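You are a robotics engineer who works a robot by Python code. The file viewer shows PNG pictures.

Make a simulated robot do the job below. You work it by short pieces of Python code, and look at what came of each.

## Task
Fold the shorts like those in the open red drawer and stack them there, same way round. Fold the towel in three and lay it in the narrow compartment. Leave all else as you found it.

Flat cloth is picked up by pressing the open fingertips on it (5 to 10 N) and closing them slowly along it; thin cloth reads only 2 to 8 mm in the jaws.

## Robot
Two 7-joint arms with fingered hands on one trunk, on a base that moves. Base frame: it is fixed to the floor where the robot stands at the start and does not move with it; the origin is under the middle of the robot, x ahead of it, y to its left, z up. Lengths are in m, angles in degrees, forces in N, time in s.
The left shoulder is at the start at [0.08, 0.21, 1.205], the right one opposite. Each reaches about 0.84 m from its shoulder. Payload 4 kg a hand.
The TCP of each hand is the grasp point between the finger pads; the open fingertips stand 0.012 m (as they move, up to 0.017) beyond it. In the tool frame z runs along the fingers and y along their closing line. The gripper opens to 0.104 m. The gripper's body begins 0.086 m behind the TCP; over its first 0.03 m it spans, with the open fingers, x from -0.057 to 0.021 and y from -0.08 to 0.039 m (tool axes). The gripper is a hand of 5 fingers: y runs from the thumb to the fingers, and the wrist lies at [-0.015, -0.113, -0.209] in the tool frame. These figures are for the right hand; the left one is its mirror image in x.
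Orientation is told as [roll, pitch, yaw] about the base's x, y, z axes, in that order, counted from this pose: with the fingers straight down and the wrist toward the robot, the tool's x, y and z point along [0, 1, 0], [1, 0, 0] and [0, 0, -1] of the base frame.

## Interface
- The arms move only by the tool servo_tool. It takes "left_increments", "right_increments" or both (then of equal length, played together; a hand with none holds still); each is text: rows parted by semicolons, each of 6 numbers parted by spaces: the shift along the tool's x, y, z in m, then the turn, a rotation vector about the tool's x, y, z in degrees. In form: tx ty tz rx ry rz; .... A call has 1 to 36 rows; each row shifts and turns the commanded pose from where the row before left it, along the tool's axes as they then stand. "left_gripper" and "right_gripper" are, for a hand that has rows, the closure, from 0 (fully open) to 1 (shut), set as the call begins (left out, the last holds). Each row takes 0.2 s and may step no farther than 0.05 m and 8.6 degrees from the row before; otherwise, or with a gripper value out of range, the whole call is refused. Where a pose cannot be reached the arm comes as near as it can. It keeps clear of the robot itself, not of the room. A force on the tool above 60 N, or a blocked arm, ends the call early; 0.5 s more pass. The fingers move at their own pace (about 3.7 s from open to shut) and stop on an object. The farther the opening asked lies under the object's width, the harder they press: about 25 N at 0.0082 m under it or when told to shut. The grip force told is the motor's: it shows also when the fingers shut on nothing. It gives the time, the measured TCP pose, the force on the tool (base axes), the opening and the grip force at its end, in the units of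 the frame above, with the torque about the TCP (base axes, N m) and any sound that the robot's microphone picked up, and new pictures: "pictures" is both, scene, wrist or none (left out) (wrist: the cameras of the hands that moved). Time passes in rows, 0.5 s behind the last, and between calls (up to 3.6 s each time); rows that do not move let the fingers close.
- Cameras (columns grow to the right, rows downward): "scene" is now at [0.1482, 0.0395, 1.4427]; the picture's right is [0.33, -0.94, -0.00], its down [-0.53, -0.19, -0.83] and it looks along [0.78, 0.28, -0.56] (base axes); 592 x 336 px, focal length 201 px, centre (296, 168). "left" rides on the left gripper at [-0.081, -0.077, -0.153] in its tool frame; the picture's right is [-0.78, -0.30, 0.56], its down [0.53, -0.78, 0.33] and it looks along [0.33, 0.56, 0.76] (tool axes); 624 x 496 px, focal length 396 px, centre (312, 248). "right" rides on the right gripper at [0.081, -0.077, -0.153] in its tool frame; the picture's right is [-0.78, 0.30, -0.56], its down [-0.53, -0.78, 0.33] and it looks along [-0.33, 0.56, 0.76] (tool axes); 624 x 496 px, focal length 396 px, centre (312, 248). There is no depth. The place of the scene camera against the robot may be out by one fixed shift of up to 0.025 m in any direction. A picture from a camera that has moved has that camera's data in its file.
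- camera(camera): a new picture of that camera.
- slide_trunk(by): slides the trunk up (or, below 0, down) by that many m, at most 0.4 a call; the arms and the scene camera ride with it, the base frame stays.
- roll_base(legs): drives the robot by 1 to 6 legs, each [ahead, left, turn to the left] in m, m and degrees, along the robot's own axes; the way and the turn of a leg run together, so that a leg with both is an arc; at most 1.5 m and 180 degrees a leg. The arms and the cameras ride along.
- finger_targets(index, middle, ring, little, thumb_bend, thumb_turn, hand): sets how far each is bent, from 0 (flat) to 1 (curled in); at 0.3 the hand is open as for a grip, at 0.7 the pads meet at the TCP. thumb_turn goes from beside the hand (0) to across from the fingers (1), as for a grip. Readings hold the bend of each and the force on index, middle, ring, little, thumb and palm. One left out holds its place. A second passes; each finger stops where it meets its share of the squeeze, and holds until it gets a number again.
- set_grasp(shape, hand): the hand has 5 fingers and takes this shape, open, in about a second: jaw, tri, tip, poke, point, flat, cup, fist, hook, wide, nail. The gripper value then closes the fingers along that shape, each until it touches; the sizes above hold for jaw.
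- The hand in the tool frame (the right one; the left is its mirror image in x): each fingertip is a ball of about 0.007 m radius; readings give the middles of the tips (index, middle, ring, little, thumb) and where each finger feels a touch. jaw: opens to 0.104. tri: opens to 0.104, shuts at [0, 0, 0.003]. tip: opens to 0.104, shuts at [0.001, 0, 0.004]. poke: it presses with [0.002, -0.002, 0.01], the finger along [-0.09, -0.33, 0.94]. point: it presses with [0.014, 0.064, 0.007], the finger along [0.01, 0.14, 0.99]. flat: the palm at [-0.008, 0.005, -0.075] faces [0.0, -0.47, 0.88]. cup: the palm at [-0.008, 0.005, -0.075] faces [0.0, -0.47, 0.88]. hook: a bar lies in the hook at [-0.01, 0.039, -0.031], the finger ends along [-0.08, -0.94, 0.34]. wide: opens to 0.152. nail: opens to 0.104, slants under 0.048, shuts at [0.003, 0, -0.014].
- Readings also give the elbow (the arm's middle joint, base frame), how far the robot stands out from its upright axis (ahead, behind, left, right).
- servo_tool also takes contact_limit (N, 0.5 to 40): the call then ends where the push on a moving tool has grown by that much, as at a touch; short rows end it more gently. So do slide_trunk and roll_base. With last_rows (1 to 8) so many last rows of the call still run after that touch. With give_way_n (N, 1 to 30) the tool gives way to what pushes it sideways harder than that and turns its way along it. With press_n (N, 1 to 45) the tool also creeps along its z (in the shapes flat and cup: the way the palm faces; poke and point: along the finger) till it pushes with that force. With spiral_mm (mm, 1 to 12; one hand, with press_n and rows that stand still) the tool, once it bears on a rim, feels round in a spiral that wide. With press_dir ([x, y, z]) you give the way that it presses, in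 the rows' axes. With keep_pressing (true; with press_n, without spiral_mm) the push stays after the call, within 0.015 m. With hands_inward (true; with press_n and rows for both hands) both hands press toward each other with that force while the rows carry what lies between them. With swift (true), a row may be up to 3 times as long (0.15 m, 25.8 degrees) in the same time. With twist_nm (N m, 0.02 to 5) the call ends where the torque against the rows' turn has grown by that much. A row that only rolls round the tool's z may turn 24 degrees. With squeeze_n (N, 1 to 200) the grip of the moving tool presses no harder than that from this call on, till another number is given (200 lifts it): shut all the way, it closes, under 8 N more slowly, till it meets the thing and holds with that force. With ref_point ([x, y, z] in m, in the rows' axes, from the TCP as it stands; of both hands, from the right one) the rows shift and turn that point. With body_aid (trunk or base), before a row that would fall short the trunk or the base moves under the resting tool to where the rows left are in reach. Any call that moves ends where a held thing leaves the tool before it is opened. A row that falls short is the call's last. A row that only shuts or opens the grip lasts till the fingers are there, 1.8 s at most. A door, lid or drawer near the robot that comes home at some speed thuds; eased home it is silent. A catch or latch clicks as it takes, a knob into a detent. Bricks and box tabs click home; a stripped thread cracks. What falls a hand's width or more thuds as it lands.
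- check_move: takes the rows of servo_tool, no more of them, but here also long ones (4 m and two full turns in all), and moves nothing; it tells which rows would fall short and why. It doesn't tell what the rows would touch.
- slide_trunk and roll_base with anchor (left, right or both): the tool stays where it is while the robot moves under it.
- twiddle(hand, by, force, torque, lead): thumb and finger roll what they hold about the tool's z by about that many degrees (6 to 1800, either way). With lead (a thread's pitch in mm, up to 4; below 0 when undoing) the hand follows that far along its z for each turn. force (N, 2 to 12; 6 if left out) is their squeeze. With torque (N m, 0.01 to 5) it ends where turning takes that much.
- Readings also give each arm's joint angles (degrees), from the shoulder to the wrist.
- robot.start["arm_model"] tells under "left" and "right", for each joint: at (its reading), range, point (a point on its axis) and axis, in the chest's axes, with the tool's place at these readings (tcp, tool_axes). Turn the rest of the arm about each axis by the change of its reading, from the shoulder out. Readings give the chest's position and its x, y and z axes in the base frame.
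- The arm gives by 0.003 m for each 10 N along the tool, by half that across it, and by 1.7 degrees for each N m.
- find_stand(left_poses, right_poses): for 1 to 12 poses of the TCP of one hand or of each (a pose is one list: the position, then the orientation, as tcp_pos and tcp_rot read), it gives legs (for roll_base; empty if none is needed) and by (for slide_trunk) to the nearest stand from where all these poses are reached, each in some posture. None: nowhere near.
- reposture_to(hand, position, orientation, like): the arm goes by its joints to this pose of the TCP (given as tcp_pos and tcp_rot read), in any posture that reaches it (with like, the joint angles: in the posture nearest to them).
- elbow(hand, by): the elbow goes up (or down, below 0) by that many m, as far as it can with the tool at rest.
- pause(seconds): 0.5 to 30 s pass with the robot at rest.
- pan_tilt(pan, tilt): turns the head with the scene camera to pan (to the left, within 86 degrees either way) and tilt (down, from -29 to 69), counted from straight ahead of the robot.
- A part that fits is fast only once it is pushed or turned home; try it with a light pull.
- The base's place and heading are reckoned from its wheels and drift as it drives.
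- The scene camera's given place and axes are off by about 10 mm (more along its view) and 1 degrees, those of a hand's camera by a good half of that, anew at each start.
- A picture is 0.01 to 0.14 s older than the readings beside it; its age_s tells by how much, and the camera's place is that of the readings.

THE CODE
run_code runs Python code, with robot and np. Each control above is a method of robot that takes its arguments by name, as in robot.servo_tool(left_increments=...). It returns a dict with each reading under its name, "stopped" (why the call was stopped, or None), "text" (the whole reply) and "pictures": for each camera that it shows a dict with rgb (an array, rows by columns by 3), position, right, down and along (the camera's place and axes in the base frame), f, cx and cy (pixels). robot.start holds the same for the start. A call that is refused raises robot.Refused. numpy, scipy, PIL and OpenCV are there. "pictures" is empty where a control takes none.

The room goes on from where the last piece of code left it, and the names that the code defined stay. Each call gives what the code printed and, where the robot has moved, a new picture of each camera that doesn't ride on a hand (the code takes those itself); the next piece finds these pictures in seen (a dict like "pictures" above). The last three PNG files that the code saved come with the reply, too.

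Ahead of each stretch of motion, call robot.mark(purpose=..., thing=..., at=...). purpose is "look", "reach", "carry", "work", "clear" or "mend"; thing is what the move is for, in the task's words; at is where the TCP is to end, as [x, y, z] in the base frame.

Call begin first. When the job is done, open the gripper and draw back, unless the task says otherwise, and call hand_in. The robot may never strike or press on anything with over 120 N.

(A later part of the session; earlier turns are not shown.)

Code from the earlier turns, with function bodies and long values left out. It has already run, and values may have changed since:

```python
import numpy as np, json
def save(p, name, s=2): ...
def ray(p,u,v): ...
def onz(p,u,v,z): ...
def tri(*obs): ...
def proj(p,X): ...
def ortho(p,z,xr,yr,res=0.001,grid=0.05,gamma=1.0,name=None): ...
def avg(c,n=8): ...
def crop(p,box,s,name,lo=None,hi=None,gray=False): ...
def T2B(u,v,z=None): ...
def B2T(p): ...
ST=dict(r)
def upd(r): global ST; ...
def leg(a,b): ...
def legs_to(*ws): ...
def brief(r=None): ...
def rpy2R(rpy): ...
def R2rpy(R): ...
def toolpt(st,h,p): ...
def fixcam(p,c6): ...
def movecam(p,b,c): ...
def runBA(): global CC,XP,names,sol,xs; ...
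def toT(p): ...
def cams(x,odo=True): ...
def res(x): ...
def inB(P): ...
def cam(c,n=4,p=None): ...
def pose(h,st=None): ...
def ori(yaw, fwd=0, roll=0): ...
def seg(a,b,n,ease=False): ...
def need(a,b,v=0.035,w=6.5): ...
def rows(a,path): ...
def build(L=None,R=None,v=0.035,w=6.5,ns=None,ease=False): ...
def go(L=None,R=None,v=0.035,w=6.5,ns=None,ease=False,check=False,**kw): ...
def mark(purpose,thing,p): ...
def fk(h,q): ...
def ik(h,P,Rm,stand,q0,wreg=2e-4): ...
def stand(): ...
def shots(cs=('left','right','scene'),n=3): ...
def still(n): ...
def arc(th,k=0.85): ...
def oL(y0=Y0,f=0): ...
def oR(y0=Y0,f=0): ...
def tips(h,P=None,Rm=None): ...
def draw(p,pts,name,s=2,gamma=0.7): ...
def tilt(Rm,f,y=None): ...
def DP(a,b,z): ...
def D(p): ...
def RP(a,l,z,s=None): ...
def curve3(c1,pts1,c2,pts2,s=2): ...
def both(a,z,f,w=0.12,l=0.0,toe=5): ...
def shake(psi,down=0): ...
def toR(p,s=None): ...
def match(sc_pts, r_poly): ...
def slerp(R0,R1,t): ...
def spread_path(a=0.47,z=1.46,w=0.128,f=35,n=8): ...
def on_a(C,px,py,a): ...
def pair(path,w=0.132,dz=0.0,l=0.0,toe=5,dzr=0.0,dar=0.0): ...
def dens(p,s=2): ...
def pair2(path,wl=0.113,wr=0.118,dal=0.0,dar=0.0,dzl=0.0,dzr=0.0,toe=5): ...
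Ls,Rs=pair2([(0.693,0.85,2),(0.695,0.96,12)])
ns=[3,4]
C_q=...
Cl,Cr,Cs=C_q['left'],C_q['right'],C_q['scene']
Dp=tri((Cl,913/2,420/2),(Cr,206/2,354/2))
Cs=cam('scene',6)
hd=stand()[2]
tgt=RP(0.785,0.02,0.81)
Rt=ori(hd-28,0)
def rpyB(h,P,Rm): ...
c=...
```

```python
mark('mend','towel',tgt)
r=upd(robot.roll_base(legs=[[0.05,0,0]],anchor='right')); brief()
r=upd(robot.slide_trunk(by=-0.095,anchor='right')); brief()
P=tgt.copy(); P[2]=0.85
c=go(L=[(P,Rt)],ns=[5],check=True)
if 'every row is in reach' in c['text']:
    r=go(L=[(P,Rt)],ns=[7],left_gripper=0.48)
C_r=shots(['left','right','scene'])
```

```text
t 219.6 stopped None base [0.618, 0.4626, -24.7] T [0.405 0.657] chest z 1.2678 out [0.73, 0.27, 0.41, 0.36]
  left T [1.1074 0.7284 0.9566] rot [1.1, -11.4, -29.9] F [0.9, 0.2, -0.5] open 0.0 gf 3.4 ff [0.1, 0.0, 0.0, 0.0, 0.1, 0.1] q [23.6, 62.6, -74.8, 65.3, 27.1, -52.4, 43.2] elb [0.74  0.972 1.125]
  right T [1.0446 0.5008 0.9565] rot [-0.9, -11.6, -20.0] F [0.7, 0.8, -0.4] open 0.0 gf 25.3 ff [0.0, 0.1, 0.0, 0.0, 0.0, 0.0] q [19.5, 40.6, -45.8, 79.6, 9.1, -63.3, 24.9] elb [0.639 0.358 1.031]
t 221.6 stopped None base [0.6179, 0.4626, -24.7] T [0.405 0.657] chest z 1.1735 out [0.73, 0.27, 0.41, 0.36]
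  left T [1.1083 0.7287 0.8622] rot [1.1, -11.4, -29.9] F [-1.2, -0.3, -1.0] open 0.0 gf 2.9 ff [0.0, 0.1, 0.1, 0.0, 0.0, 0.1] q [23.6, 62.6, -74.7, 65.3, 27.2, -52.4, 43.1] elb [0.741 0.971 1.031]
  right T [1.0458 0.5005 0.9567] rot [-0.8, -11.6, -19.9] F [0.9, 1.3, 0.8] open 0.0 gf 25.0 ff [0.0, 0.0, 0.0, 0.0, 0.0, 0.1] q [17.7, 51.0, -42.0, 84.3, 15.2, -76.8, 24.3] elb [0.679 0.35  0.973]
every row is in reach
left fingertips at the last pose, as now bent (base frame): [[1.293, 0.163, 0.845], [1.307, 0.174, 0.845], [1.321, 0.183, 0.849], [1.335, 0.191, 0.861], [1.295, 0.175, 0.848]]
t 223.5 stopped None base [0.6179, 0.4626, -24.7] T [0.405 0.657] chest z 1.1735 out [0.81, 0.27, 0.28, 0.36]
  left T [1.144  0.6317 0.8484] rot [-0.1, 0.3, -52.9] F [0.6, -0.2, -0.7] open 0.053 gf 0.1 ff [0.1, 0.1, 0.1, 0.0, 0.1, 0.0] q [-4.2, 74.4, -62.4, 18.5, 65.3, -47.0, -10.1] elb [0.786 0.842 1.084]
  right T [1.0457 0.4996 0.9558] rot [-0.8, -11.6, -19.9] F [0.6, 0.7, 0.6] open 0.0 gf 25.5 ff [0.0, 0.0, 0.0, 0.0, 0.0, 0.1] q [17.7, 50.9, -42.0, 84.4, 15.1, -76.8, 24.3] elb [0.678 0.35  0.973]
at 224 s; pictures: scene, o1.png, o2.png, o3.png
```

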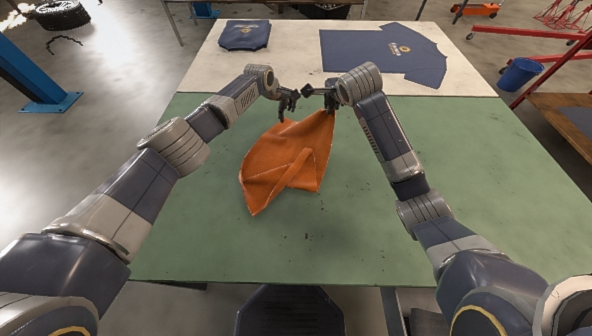

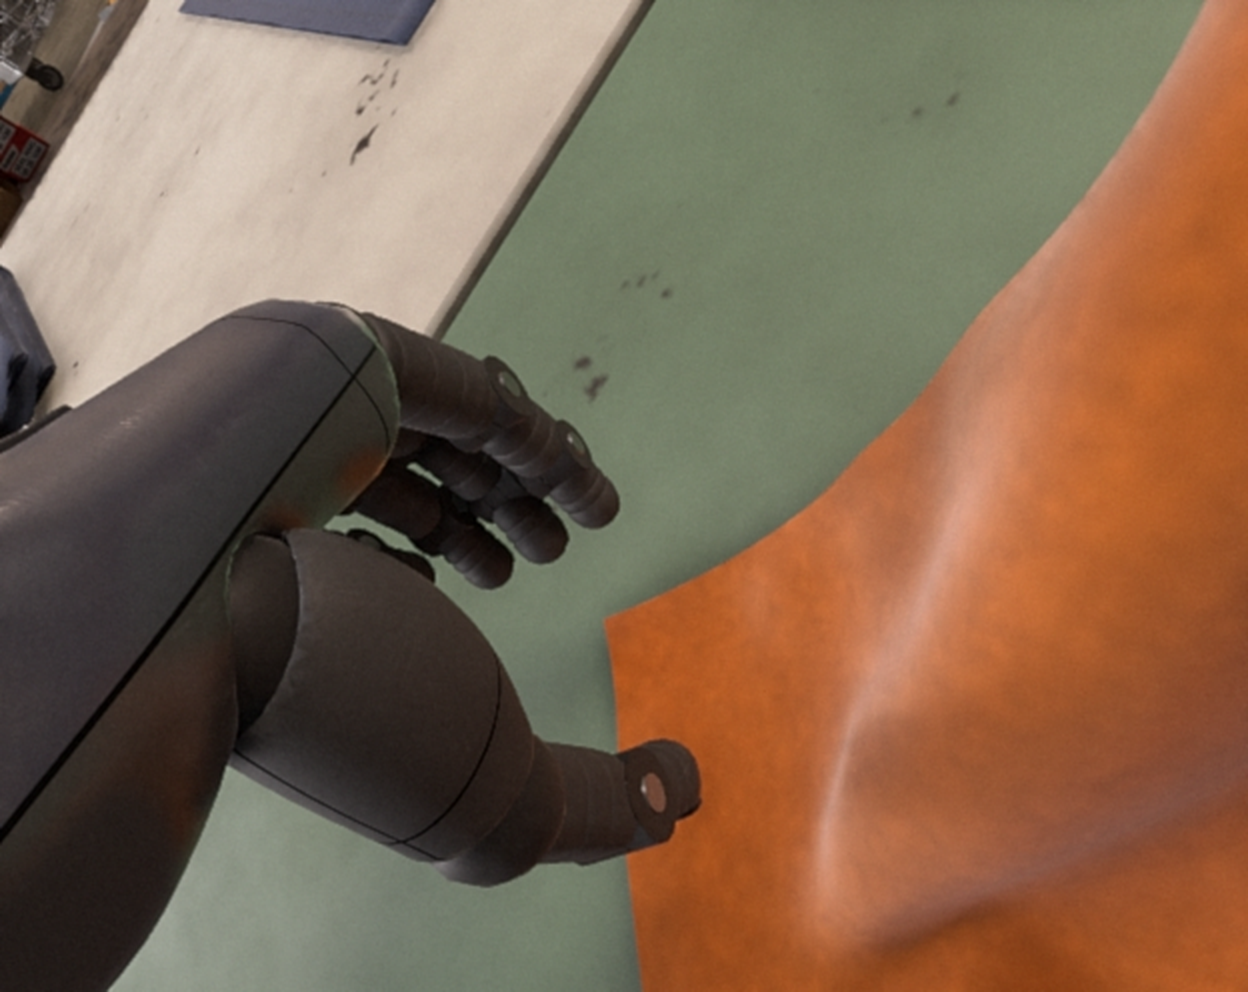

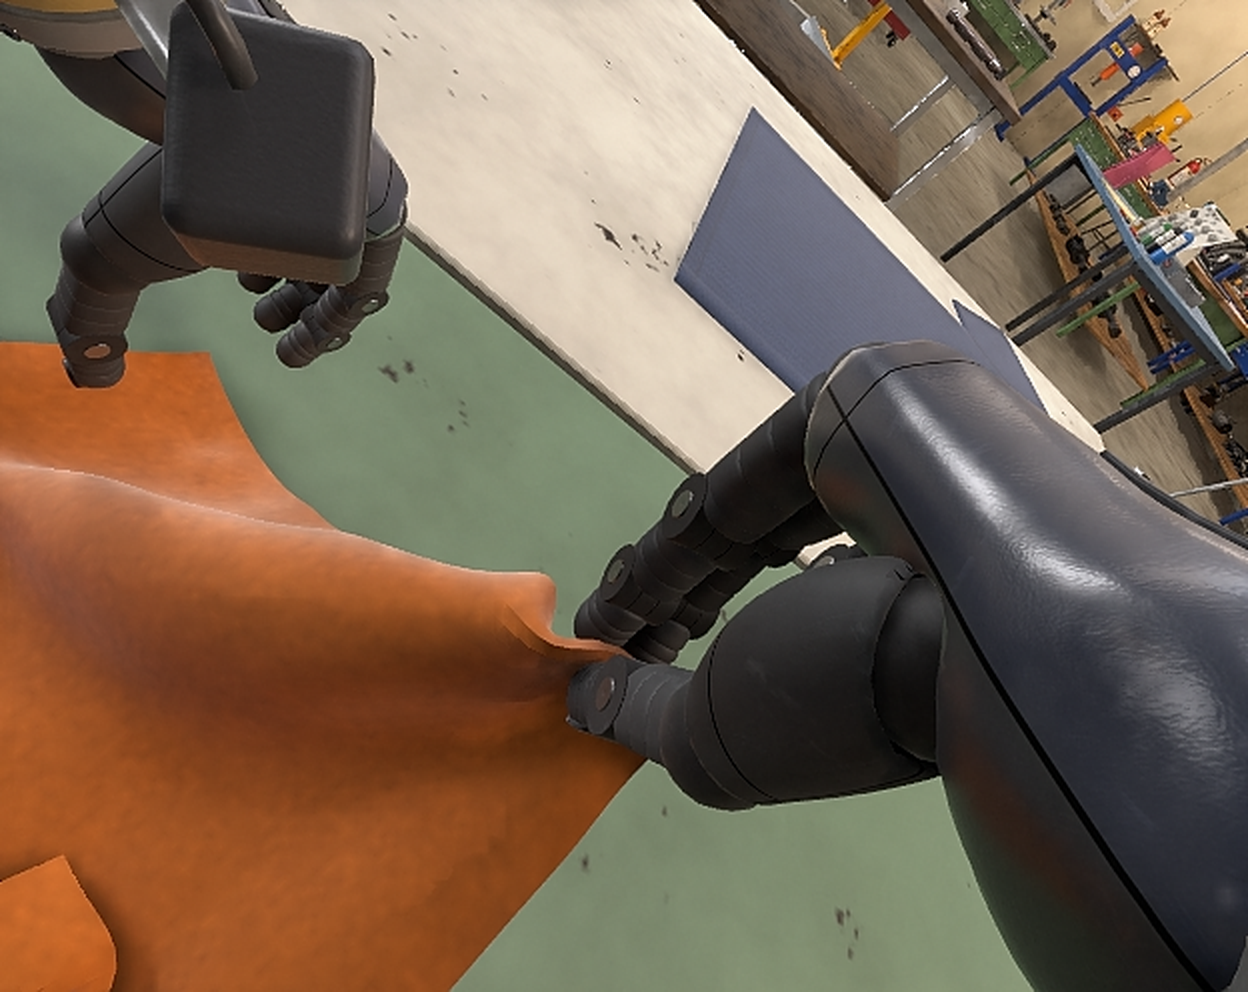

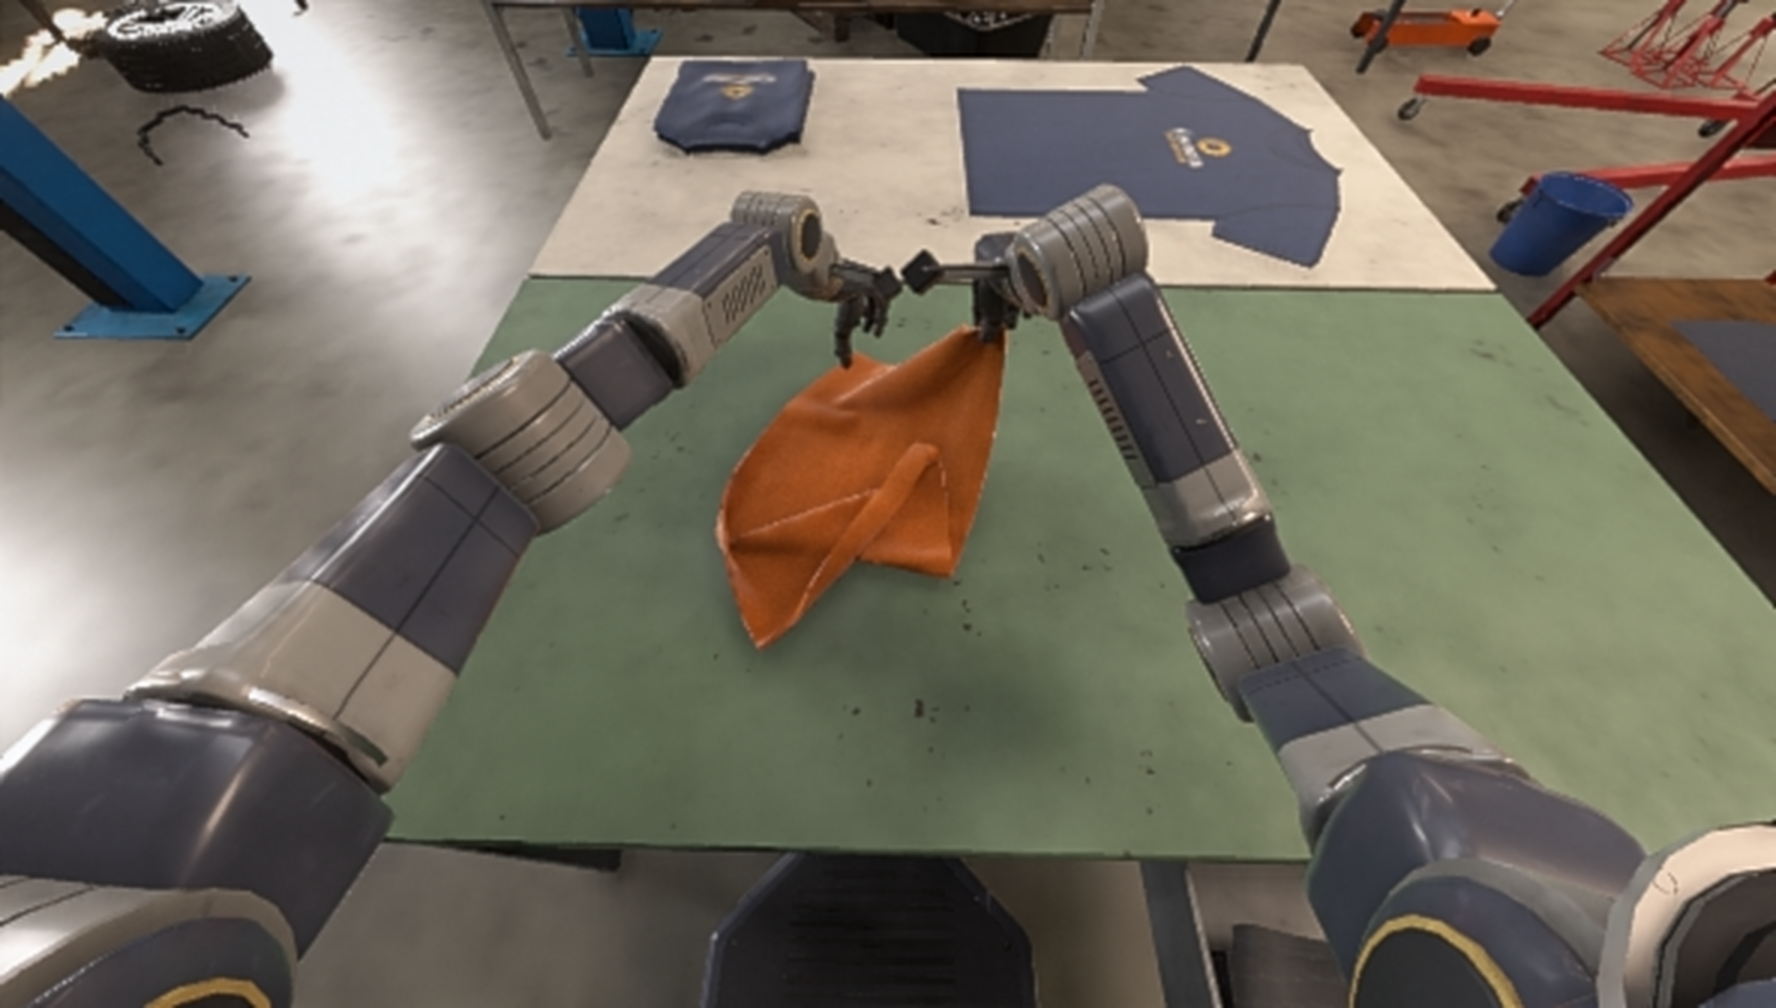

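```python
Cl,Cr=C_r['left'],C_r['right']
Dp=tri((Cl,605/2,620/2),(Cr,209/2,352/2)); print(toR(Dp[0]),Dp[1])
for x,y in [(605,620),(670,592),(750,548),(830,490)]: print('far edge',toR(onz(Cl,x/2,y/2,0.803)))
for x,y in [(617,720),(630,880),(641,990)]: print('left edge',toR(onz(Cl,x/2,y/2,0.80)))
print('TCP',toR(pose('left')[0]))
P=RP(0.732,0.019,0.812); Rt=ori(stand()[2]-33,0)
tp=tips('left',P,Rt); print([np.round(toR(t),3) for t in tp])
draw(Cl,[t-np.array([0,0,0.007]) for t in tp]+[np.array([P[0],P[1],0.801])],'o1.png')
```

```text
[0.764 0.022 0.815] [0.0002, 0.0002]
far edge [0.773 0.025 0.803]
far edge [0.759 0.006 0.803]
far edge [ 0.745 -0.017  0.803]
far edge [ 0.733 -0.041  0.803]
left edge [0.753 0.046 0.8  ]
left edge [0.723 0.075 0.8  ]
left edge [0.704 0.092 0.8  ]
TCP [0.739 0.016 0.848]
[array([ 0.757, -0.004,  0.808]), array([0.767, 0.009, 0.808]), array([0.777, 0.022, 0.812]), array([0.785, 0.035, 0.824]), array([0.703, 0.038, 0.809])]
at 224 s; pictures: o1.png
```

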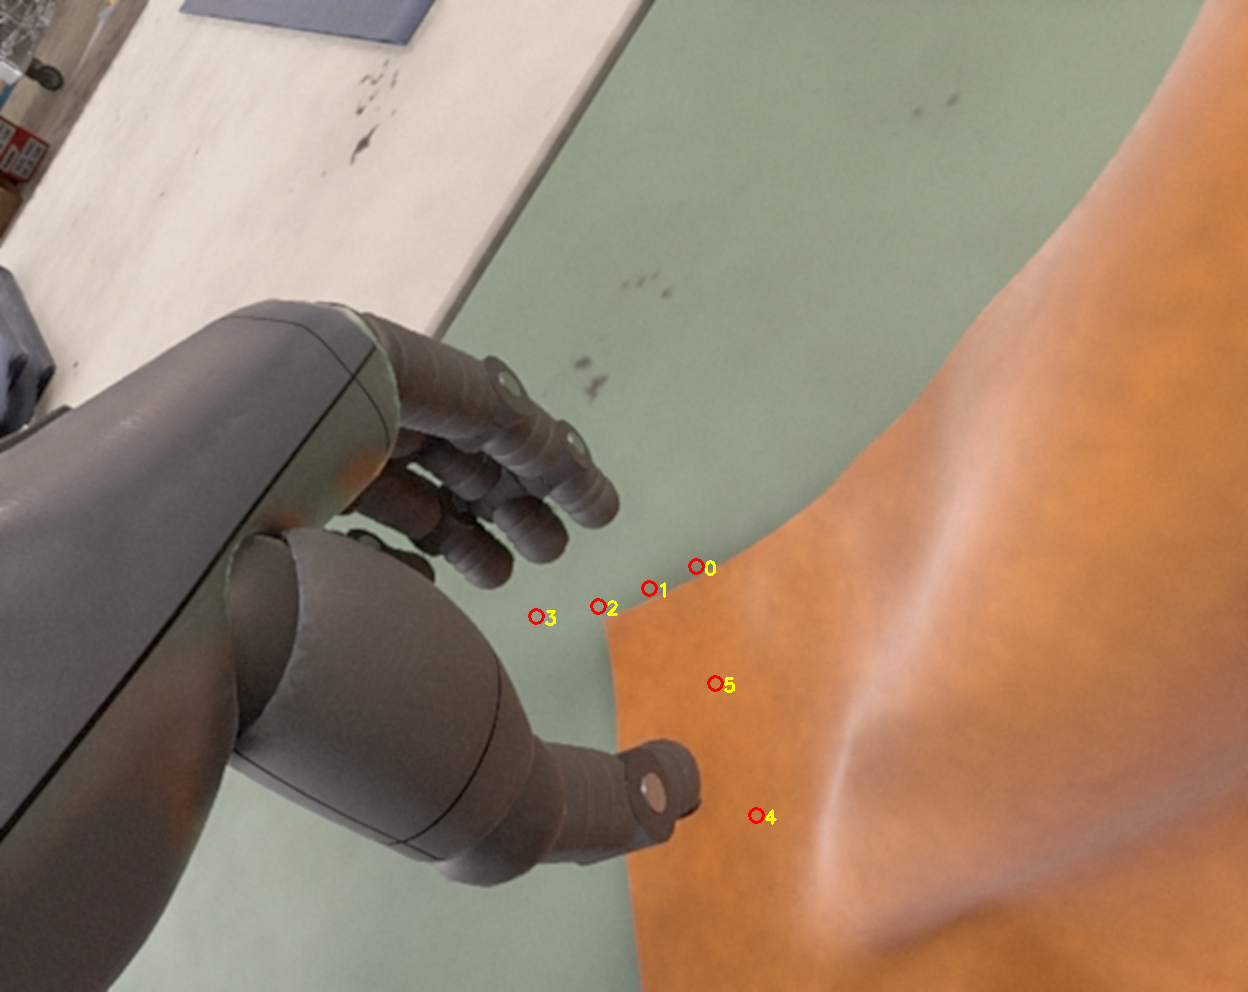

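```python
P=RP(0.737,0.016,0.82); Rt=ori(stand()[2]-31,0)
mark('mend','towel',RP(0.737,0.016,0.812))
r=go(L=[(P,Rt)],ns=[3])
r=upd(robot.servo_tool(left_increments=still(5),press_n=6)); brief()
c1=cam('left',1); crop(c1,(200,200,480,460),4,'o3.png')
r=upd(robot.servo_tool(left_increments=still(9),press_n=6,left_gripper=1)); brief()
C_s=shots(['left','right'])
```

```text
t 225.4 stopped None base [0.6179, 0.4626, -24.7] T [0.405 0.657] chest z 1.1735 out [0.81, 0.27, 0.28, 0.36]
  left T [1.1427 0.6325 0.8205] rot [0.4, -0.4, -55.6] F [0.5, 0.8, -2.2] open 0.053 gf 0.0 ff [0.1, 0.0, 0.1, 0.0, 0.1, 0.0] q [-5.7, 72.4, -59.9, 14.3, 67.3, -43.4, -17.8] elb [0.782 0.835 1.073]
  right T [1.0452 0.5003 0.9558] rot [-0.8, -11.6, -19.9] F [0.1, 0.0, 1.0] open 0.0 gf 25.3 ff [0.1, 0.0, 0.0, 0.1, 0.0, 0.0] q [17.7, 50.8, -42.1, 84.5, 15.1, -76.9, 24.4] elb [0.678 0.35  0.972]
t 226.5 stopped None base [0.6179, 0.4626, -24.7] T [0.405 0.657] chest z 1.1736 out [0.81, 0.27, 0.28, 0.36]
  left T [1.1428 0.632  0.8129] rot [0.5, -0.3, -55.6] F [-0.3, 0.2, 6.1] open 0.0541 gf 0.1 ff [0.0, 0.0, 0.0, 0.0, 0.1, 0.1] q [-7.5, 72.5, -58.7, 10.6, 68.3, -42.2, -20.4] elb [0.781 0.826 1.074]
  right T [1.0446 0.5003 0.9559] rot [-0.8, -11.6, -19.9] F [0.2, 1.0, 0.7] open 0.0 gf 25.0 ff [0.0, 0.0, 0.0, 0.0, 0.0, 0.0] q [17.7, 50.8, -42.1, 84.4, 15.1, -76.8, 24.3] elb [0.678 0.35  0.973]
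t 230.7 stopped None base [0.6179, 0.4626, -24.7] T [0.405 0.657] chest z 1.1735 out [0.79, 0.27, 0.28, 0.36]
  left T [1.143  0.6319 0.8132] rot [0.5, -0.5, -55.7] F [-1.5, 0.3, 6.0] open 0.0 gf 25.2 ff [0.1, 0.1, 0.0, 0.1, 0.1, 0.1] q [-7.4, 72.4, -58.6, 10.9, 68.2, -42.1, -20.4] elb [0.78  0.827 1.073]
  right T [1.0446 0.5003 0.9561] rot [-0.8, -11.6, -19.9] F [0.2, 1.1, 1.0] open 0.0 gf 25.2 ff [0.0, 0.0, 0.0, 0.0, 0.0, 0.0] q [17.7, 50.8, -42.1, 84.4, 15.1, -76.8, 24.3] elb [0.678 0.35  0.973]
at 231 s; pictures: scene, o3.png, o1.png, o2.png
```

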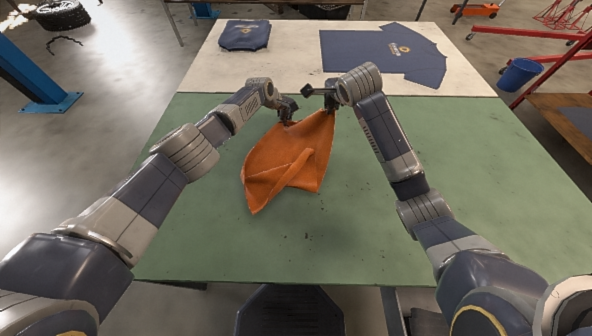

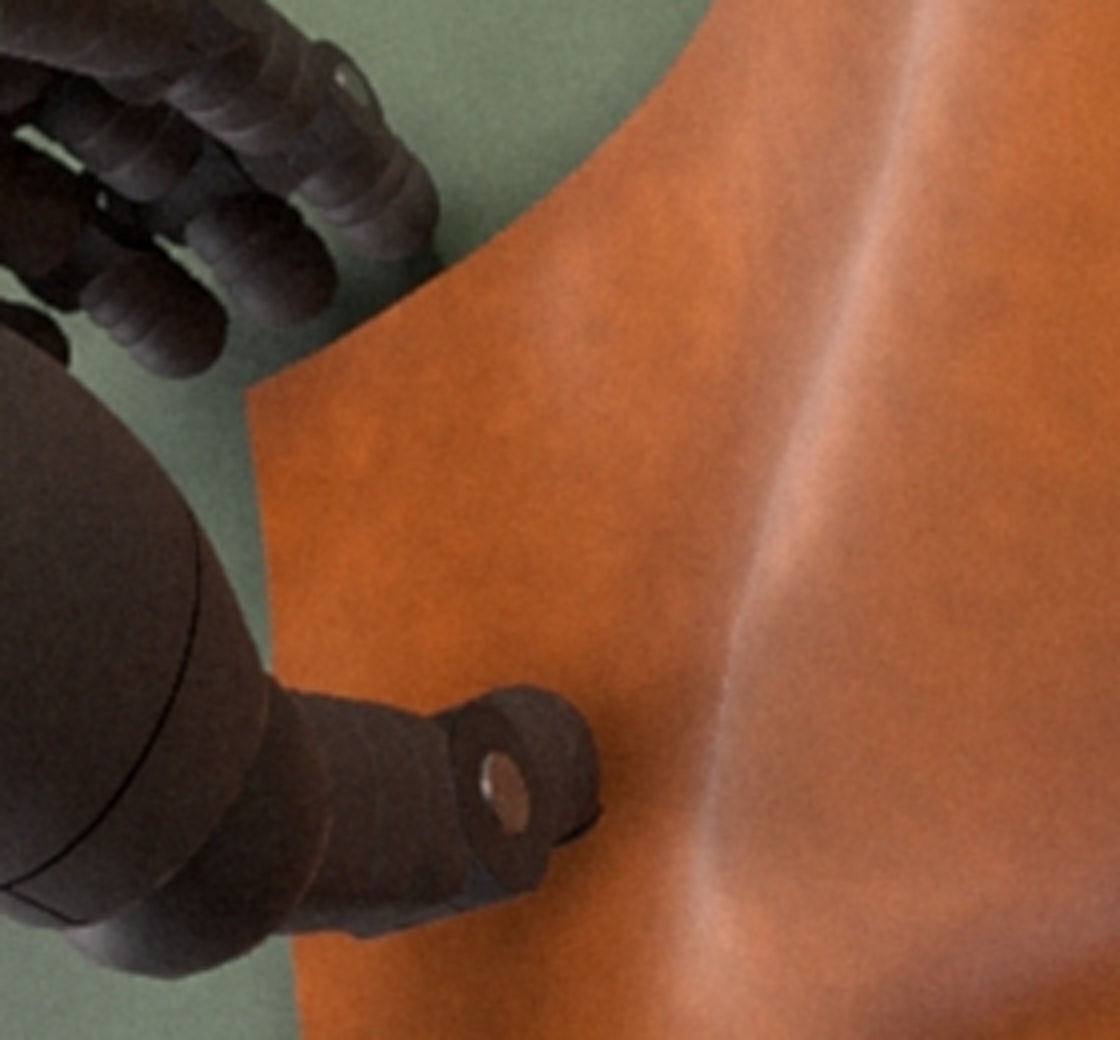

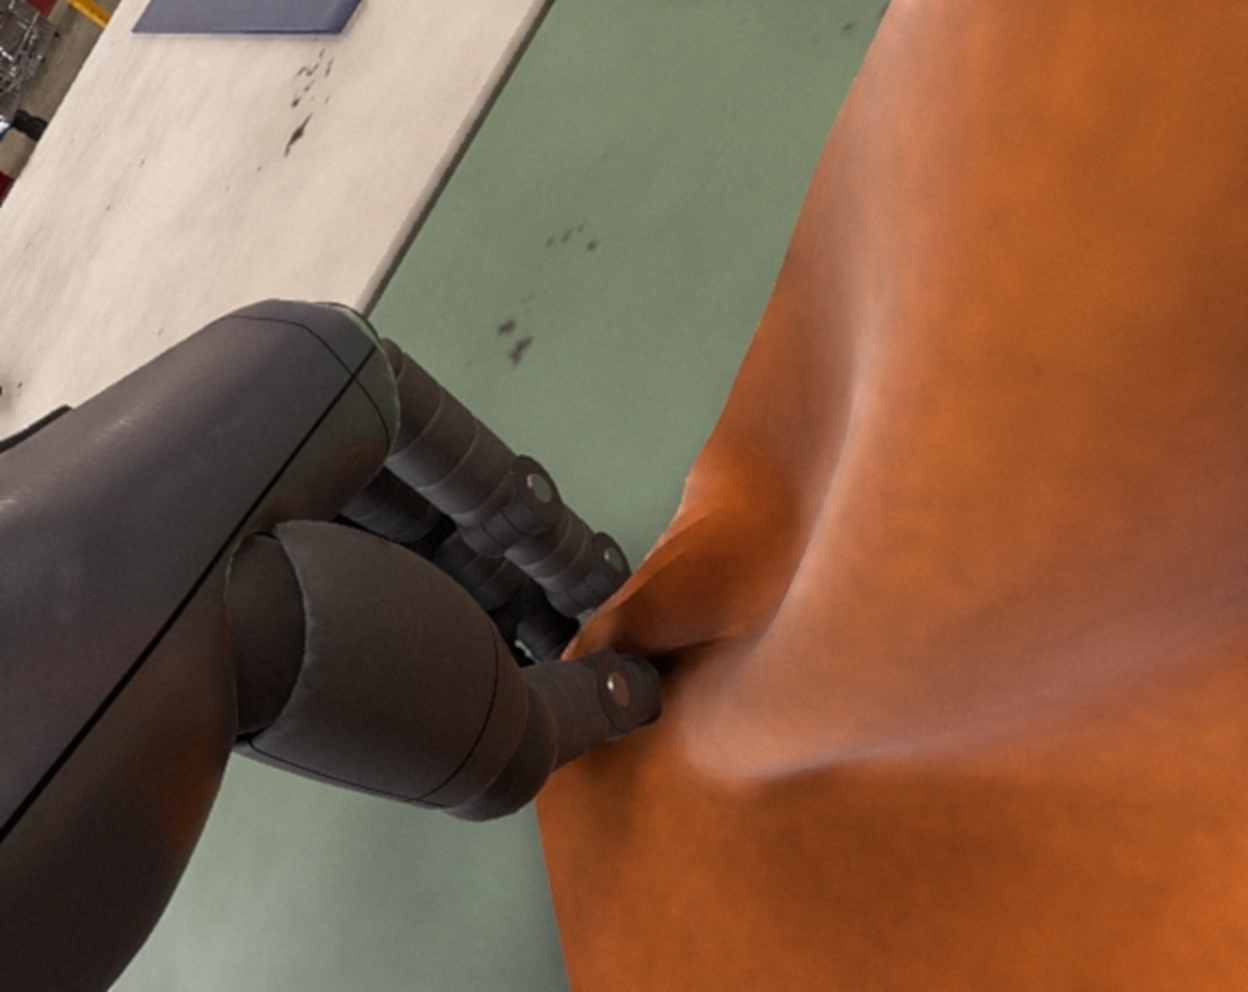

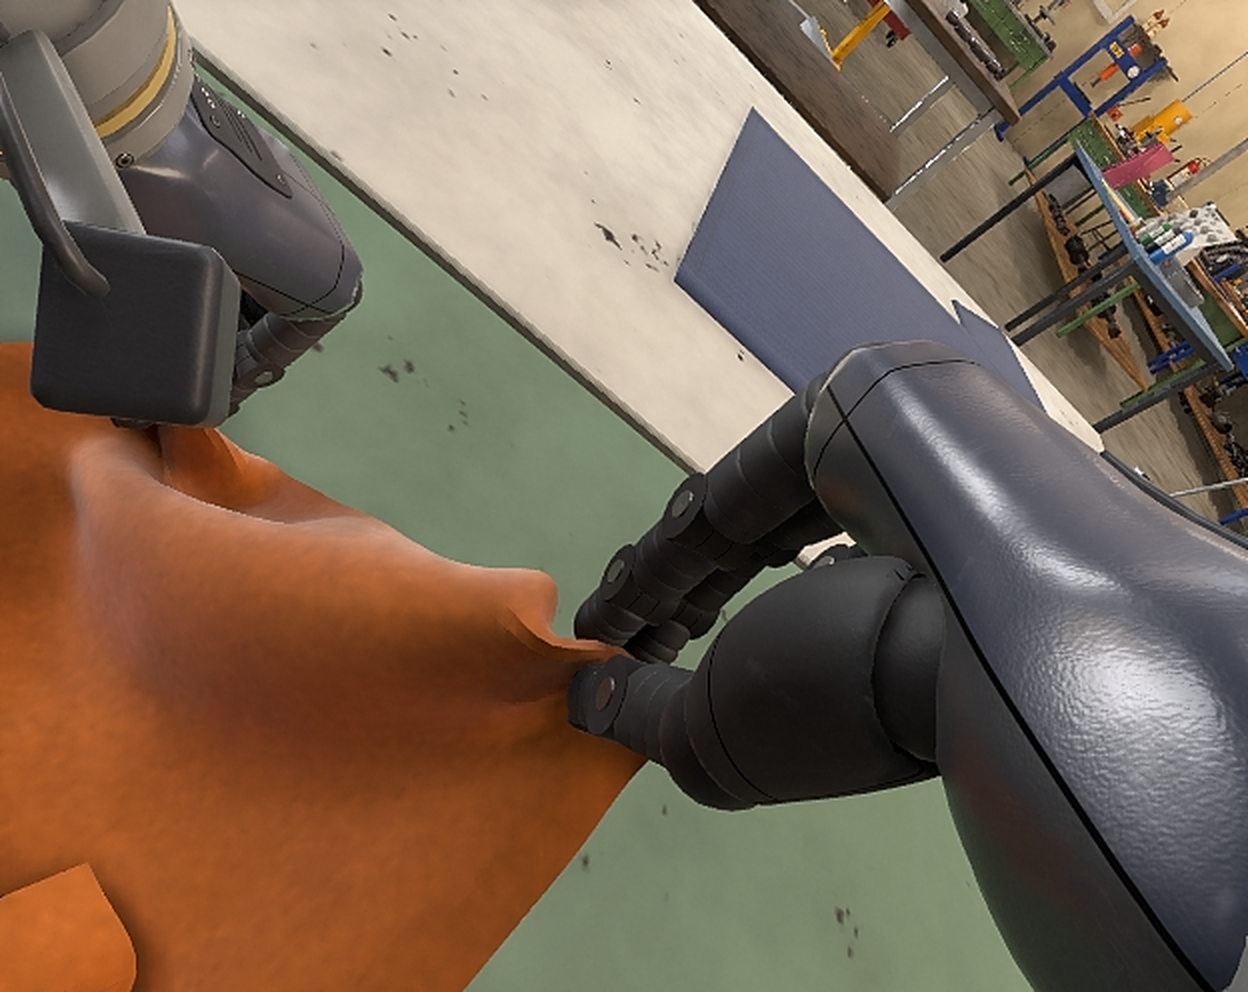

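```python
hd=stand()[2]
PR_,RR_=pose('right')
Ls,Rs=pair2([(0.69,1.06,24),(0.715,1.22,44)],wl=0.119,wr=0.119)
Ls=[(RP(0.727,0.04,0.86),ori(hd-25,3)),(RP(0.695,0.10,0.95),ori(hd-12,12))]+Ls
Rs=[(PR_,RR_),(RP(0.665,-0.119,0.985),ori(hd+5,15))]+Rs
ns=[3,4,4,6]
c=go(L=Ls,R=Rs,ns=ns,check=True)
if 'every row is in reach' in c['text']:
    mark('mend','towel',Rs[-1][0]+np.array([0,0,0.125]))
    r=go(L=Ls,R=Rs,ns=ns)
    if ST['left_gripper_force']>15 and ST['right_gripper_force']>15:
        r=upd(robot.slide_trunk(by=0.125)); brief()
    C_t=shots(['left','right','scene'])
```

```text
every row is in reach
left fingertips at the last pose, as now bent (base frame): [[1.32, 0.266, 1.213], [1.329, 0.283, 1.215], [1.333, 0.297, 1.218], [1.333, 0.314, 1.228], [1.314, 0.278, 1.204]]
right fingertips at the last pose, as now bent (base frame): [[1.227, 0.058, 1.22], [1.221, 0.046, 1.219], [1.208, 0.03, 1.221], [1.197, 0.02, 1.233], [1.213, 0.057, 1.21]]
t 235.3 stopped None base [0.6179, 0.4626, -24.7] T [0.405 0.657] chest z 1.173 out [0.74, 0.27, 0.44, 0.36]
  left T [1.1274 0.7381 1.2165] rot [4.4, -43.4, -31.3] F [-2.1, -2.9, -2.6] open 0.0 gf 24.9 ff [0.0, 0.0, 0.0, 0.0, 0.0, 0.1] q [26.8, 85.3, -58.4, 82.1, 22.3, -61.0, 44.2] elb [0.766 0.996 1.138]
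  right T [1.1136 0.499  1.2202] rot [-4.6, -44.0, -17.8] F [1.7, 1.5, 0.6] open 0.0 gf 24.8 ff [0.0, 0.0, 0.0, 0.0, 0.1, 0.0] q [13.7, 72.5, -35.2, 81.8, 9.9, -65.6, 25.1] elb [0.739 0.349 1.067]
t 237.4 stopped None base [0.6179, 0.4626, -24.7] T [0.405 0.657] chest z 1.2982 out [0.74, 0.27, 0.44, 0.36]
  left T [1.1276 0.7379 1.3411] rot [4.4, -43.4, -31.3] F [0.0, -2.0, -2.2] open 0.0 gf 24.6 ff [0.0, 0.0, 0.0, 0.1, 0.0, 0.1] q [26.9, 85.3, -58.5, 82.2, 22.3, -61.0, 44.3] elb [0.766 0.996 1.263]
  right T [1.1131 0.4984 1.3444] rot [-4.6, -44.0, -17.8] F [1.9, 0.2, -1.0] open 0.0 gf 25.3 ff [0.0, 0.0, 0.0, 0.0, 0.1, 0.1] q [14.2, 72.5, -35.8, 82.2, 10.1, -65.6, 25.5] elb [0.739 0.347 1.193]
at 238 s; pictures: scene, o1.png, o2.png, o3.png
```

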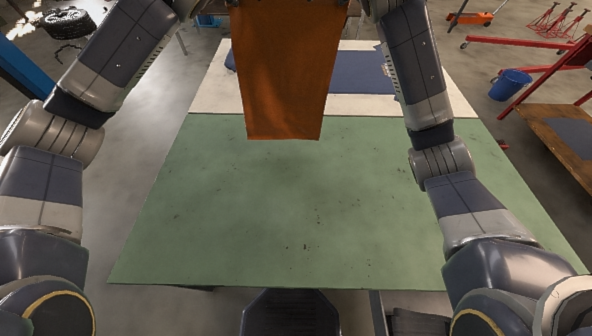

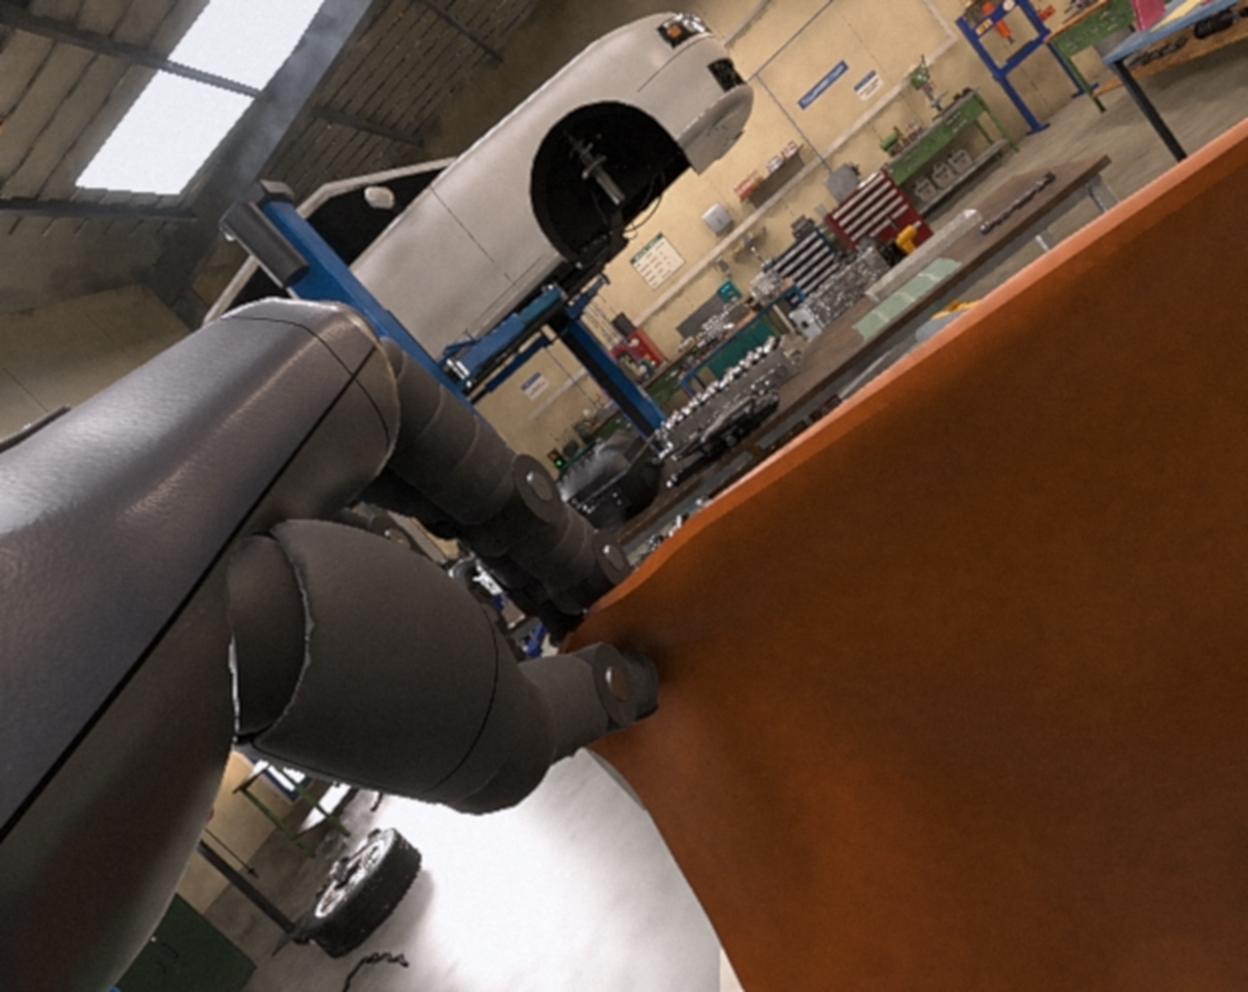

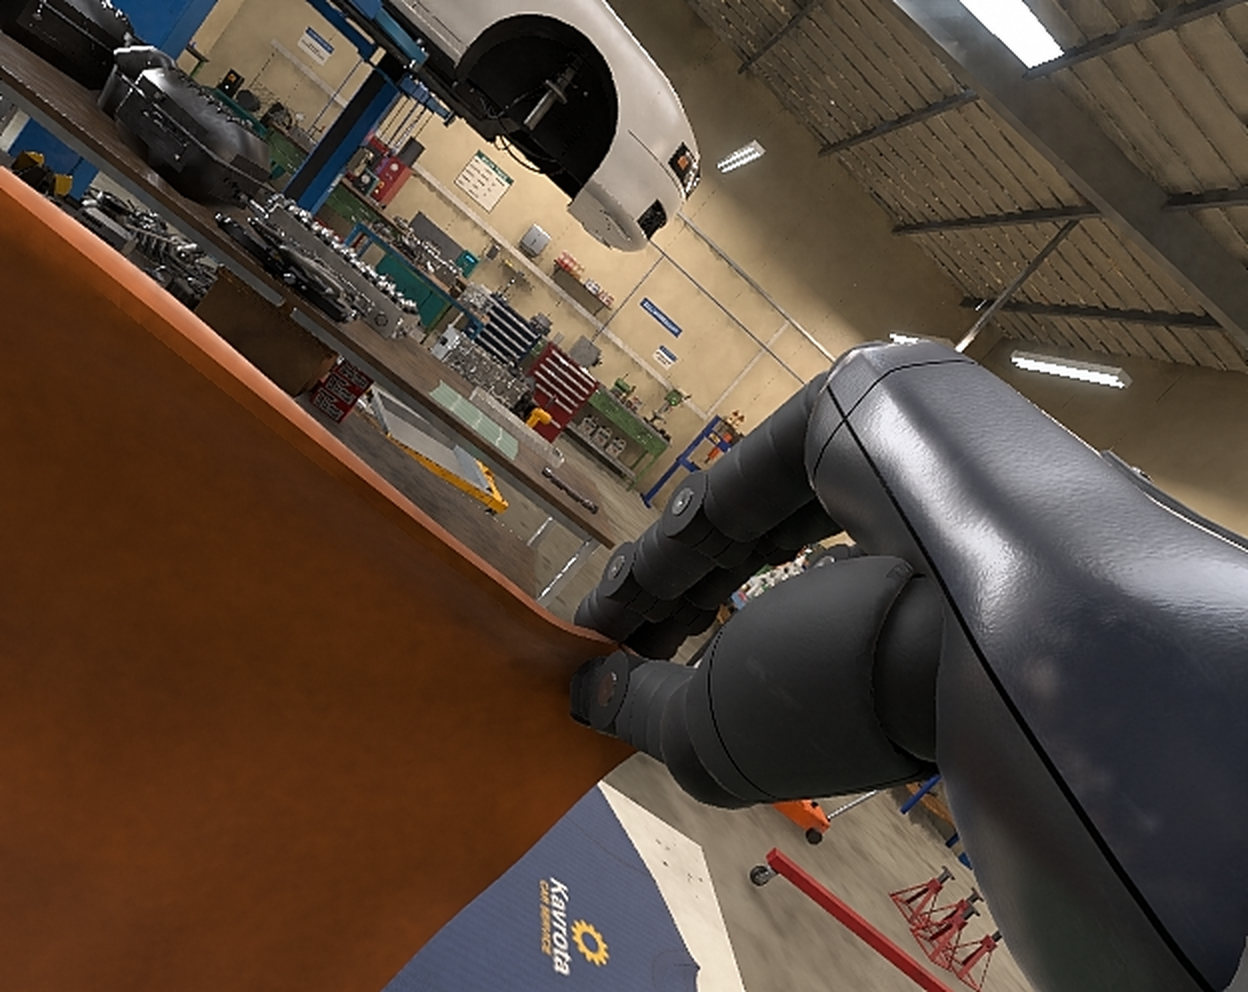

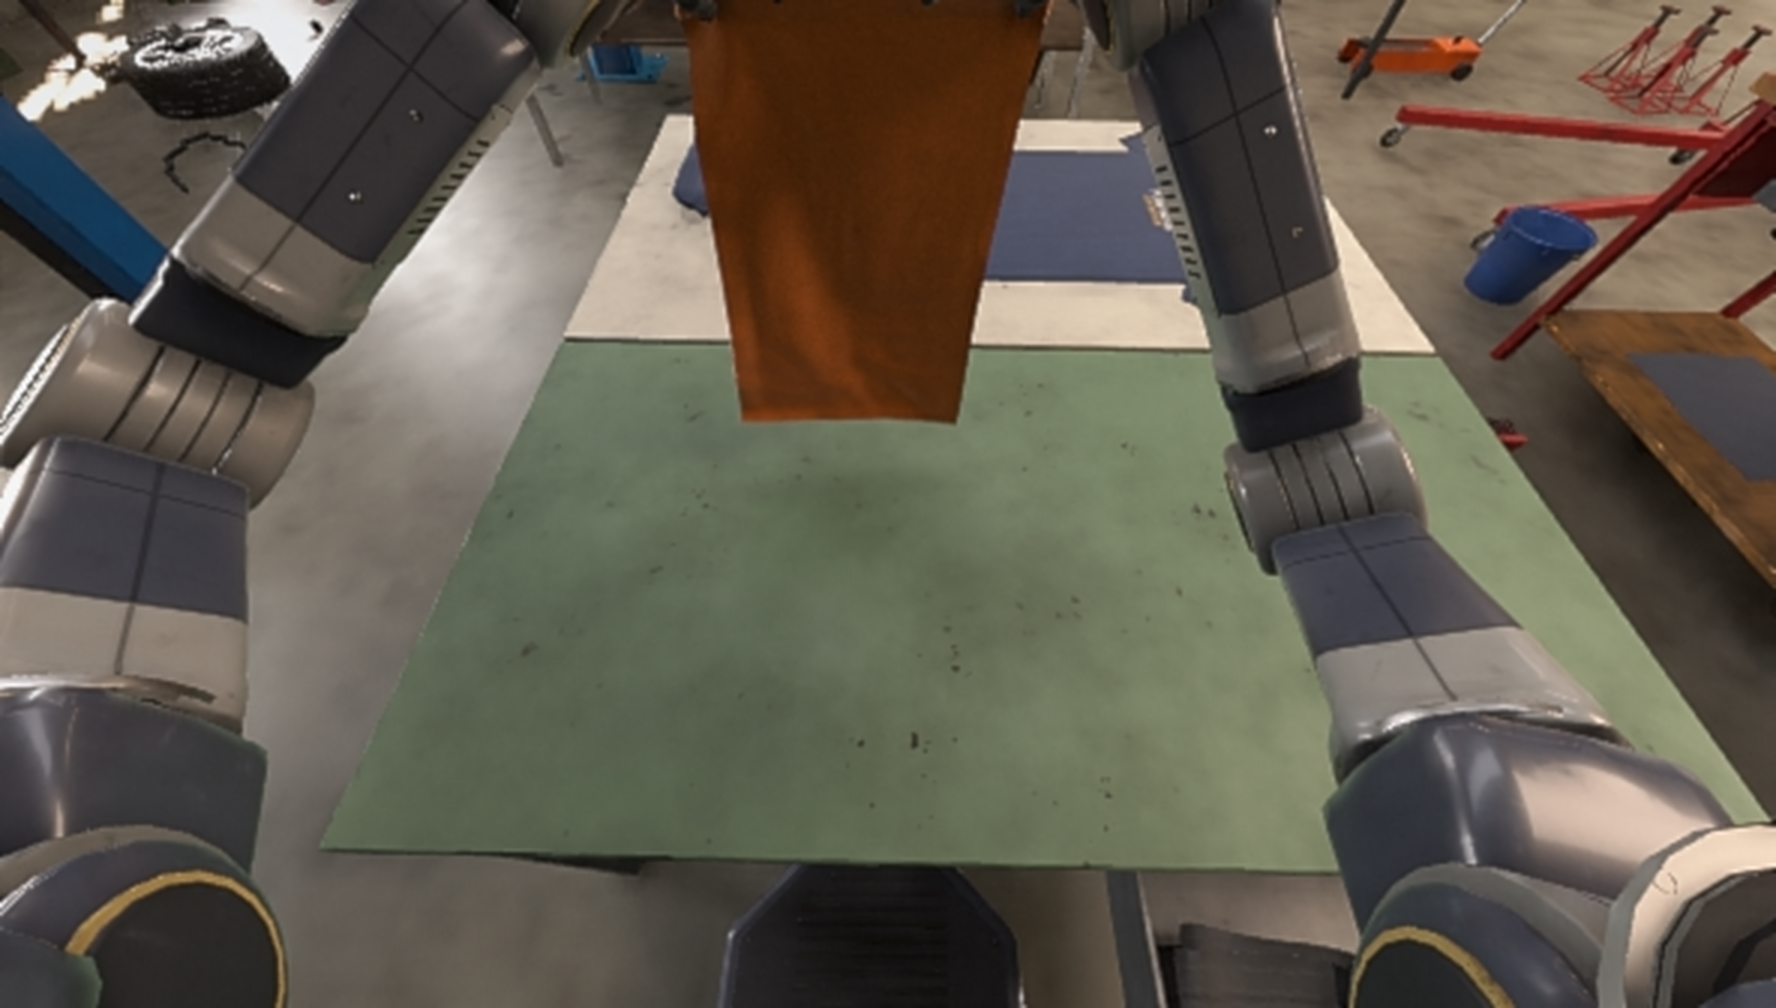

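```python
def orange(rgb):
    r=rgb.astype(float); return (r[...,0]>1.6*r[...,1])&(r[...,1]>1.5*r[...,2])&(r[...,0]>45)
for i in range(4):
    c=cam('scene',1); m=orange(c['rgb'][:200,200:400])
    ys=np.where(m.sum(1)>30)[0]; yb=ys.max()
    xs=np.where(m[yb-3])[0]; xt=np.where(m[12])[0]
    print(yb, xs.min()+200, xs.max()+200, on_a(c,xs.min()+200,yb-3,0.72), on_a(c,xs.max()+201,yb-3,0.72), on_a(c,xt.min()+200,12,0.72), on_a(c,xt.max()+201,12,0.72))
    if i<3: robot.pause(seconds=0.5)
```

```text
136 248 318 [0.72 0.18 0.89] [ 0.72  -0.114  0.895] [0.72  0.149 1.308] [ 0.72  -0.139  1.311]
137 248 318 [0.72  0.181 0.885] [ 0.72  -0.114  0.889] [0.72  0.146 1.308] [ 0.72  -0.139  1.311]
138 248 318 [0.72  0.183 0.878] [ 0.72  -0.115  0.883] [0.72  0.146 1.308] [ 0.72  -0.139  1.311]
137 248 318 [0.72  0.181 0.885] [ 0.72  -0.114  0.889] [0.72  0.146 1.308] [ 0.72  -0.139  1.311]
at 242 s; pictures: scene
```

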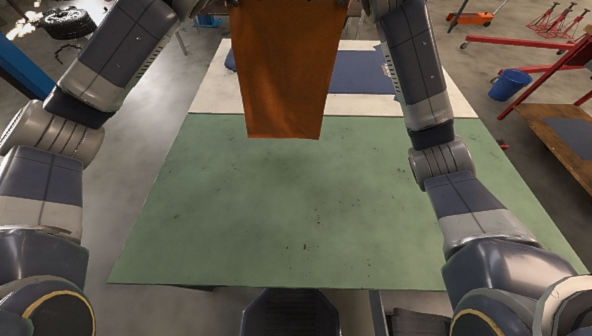

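```python
path=[(0.73,1.305,47),(0.705,1.277,48),(0.635,1.245,46),(0.555,1.172,42),(0.485,1.107,35),(0.435,1.058,27),(0.38,1.01,16),(0.335,0.973,5)]
ns=[4,2,3,4,4,3,3,3]
Ls,Rs=pair2(path,wl=0.119,wr=0.119,dzl=-0.018)
c=go(L=Ls,R=Rs,ns=ns,check=True)
if 'every row is in reach' in c['text']:
    mark('work','towel',Rs[-1][0])
    r=go(L=Ls,R=Rs,ns=ns)
    C_u=shots(['left','right','scene'])
```

```text
every row is in reach
left fingertips at the last pose, as now bent (base frame): [[0.972, 0.424, 0.951], [0.98, 0.436, 0.95], [0.986, 0.454, 0.955], [0.994, 0.468, 0.967], [0.962, 0.438, 0.95]]
right fingertips at the last pose, as now bent (base frame): [[0.88, 0.219, 0.971], [0.873, 0.206, 0.969], [0.861, 0.189, 0.974], [0.858, 0.176, 0.988], [0.863, 0.219, 0.97]]
t 248.8 stopped None base [0.6179, 0.4626, -24.7] T [0.405 0.657] chest z 1.2978 out [0.38, 0.27, 0.49, 0.3]
  left T [0.7469 0.7568 0.9547] rot [0.3, -5.0, -29.5] F [0.1, -0.7, -0.7] open 0.0 gf 24.9 ff [0.0, 0.0, 0.0, 0.1, 0.0, 0.0] q [79.9, 41.3, -134.2, 133.4, -8.8, -81.1, 62.8] elb [0.534 1.068 1.082]
  right T [0.7323 0.5194 0.9753] rot [-0.7, -4.8, -20.0] F [1.6, 0.8, 2.0] open 0.0 gf 25.1 ff [0.1, 0.0, 0.1, 0.0, 0.0, 0.0] q [28.5, -29.8, -42.9, 136.2, -20.0, -70.2, -3.0] elb [0.33  0.517 1.045]
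at 249 s; pictures: scene, o1.png, o2.png, o3.png
```

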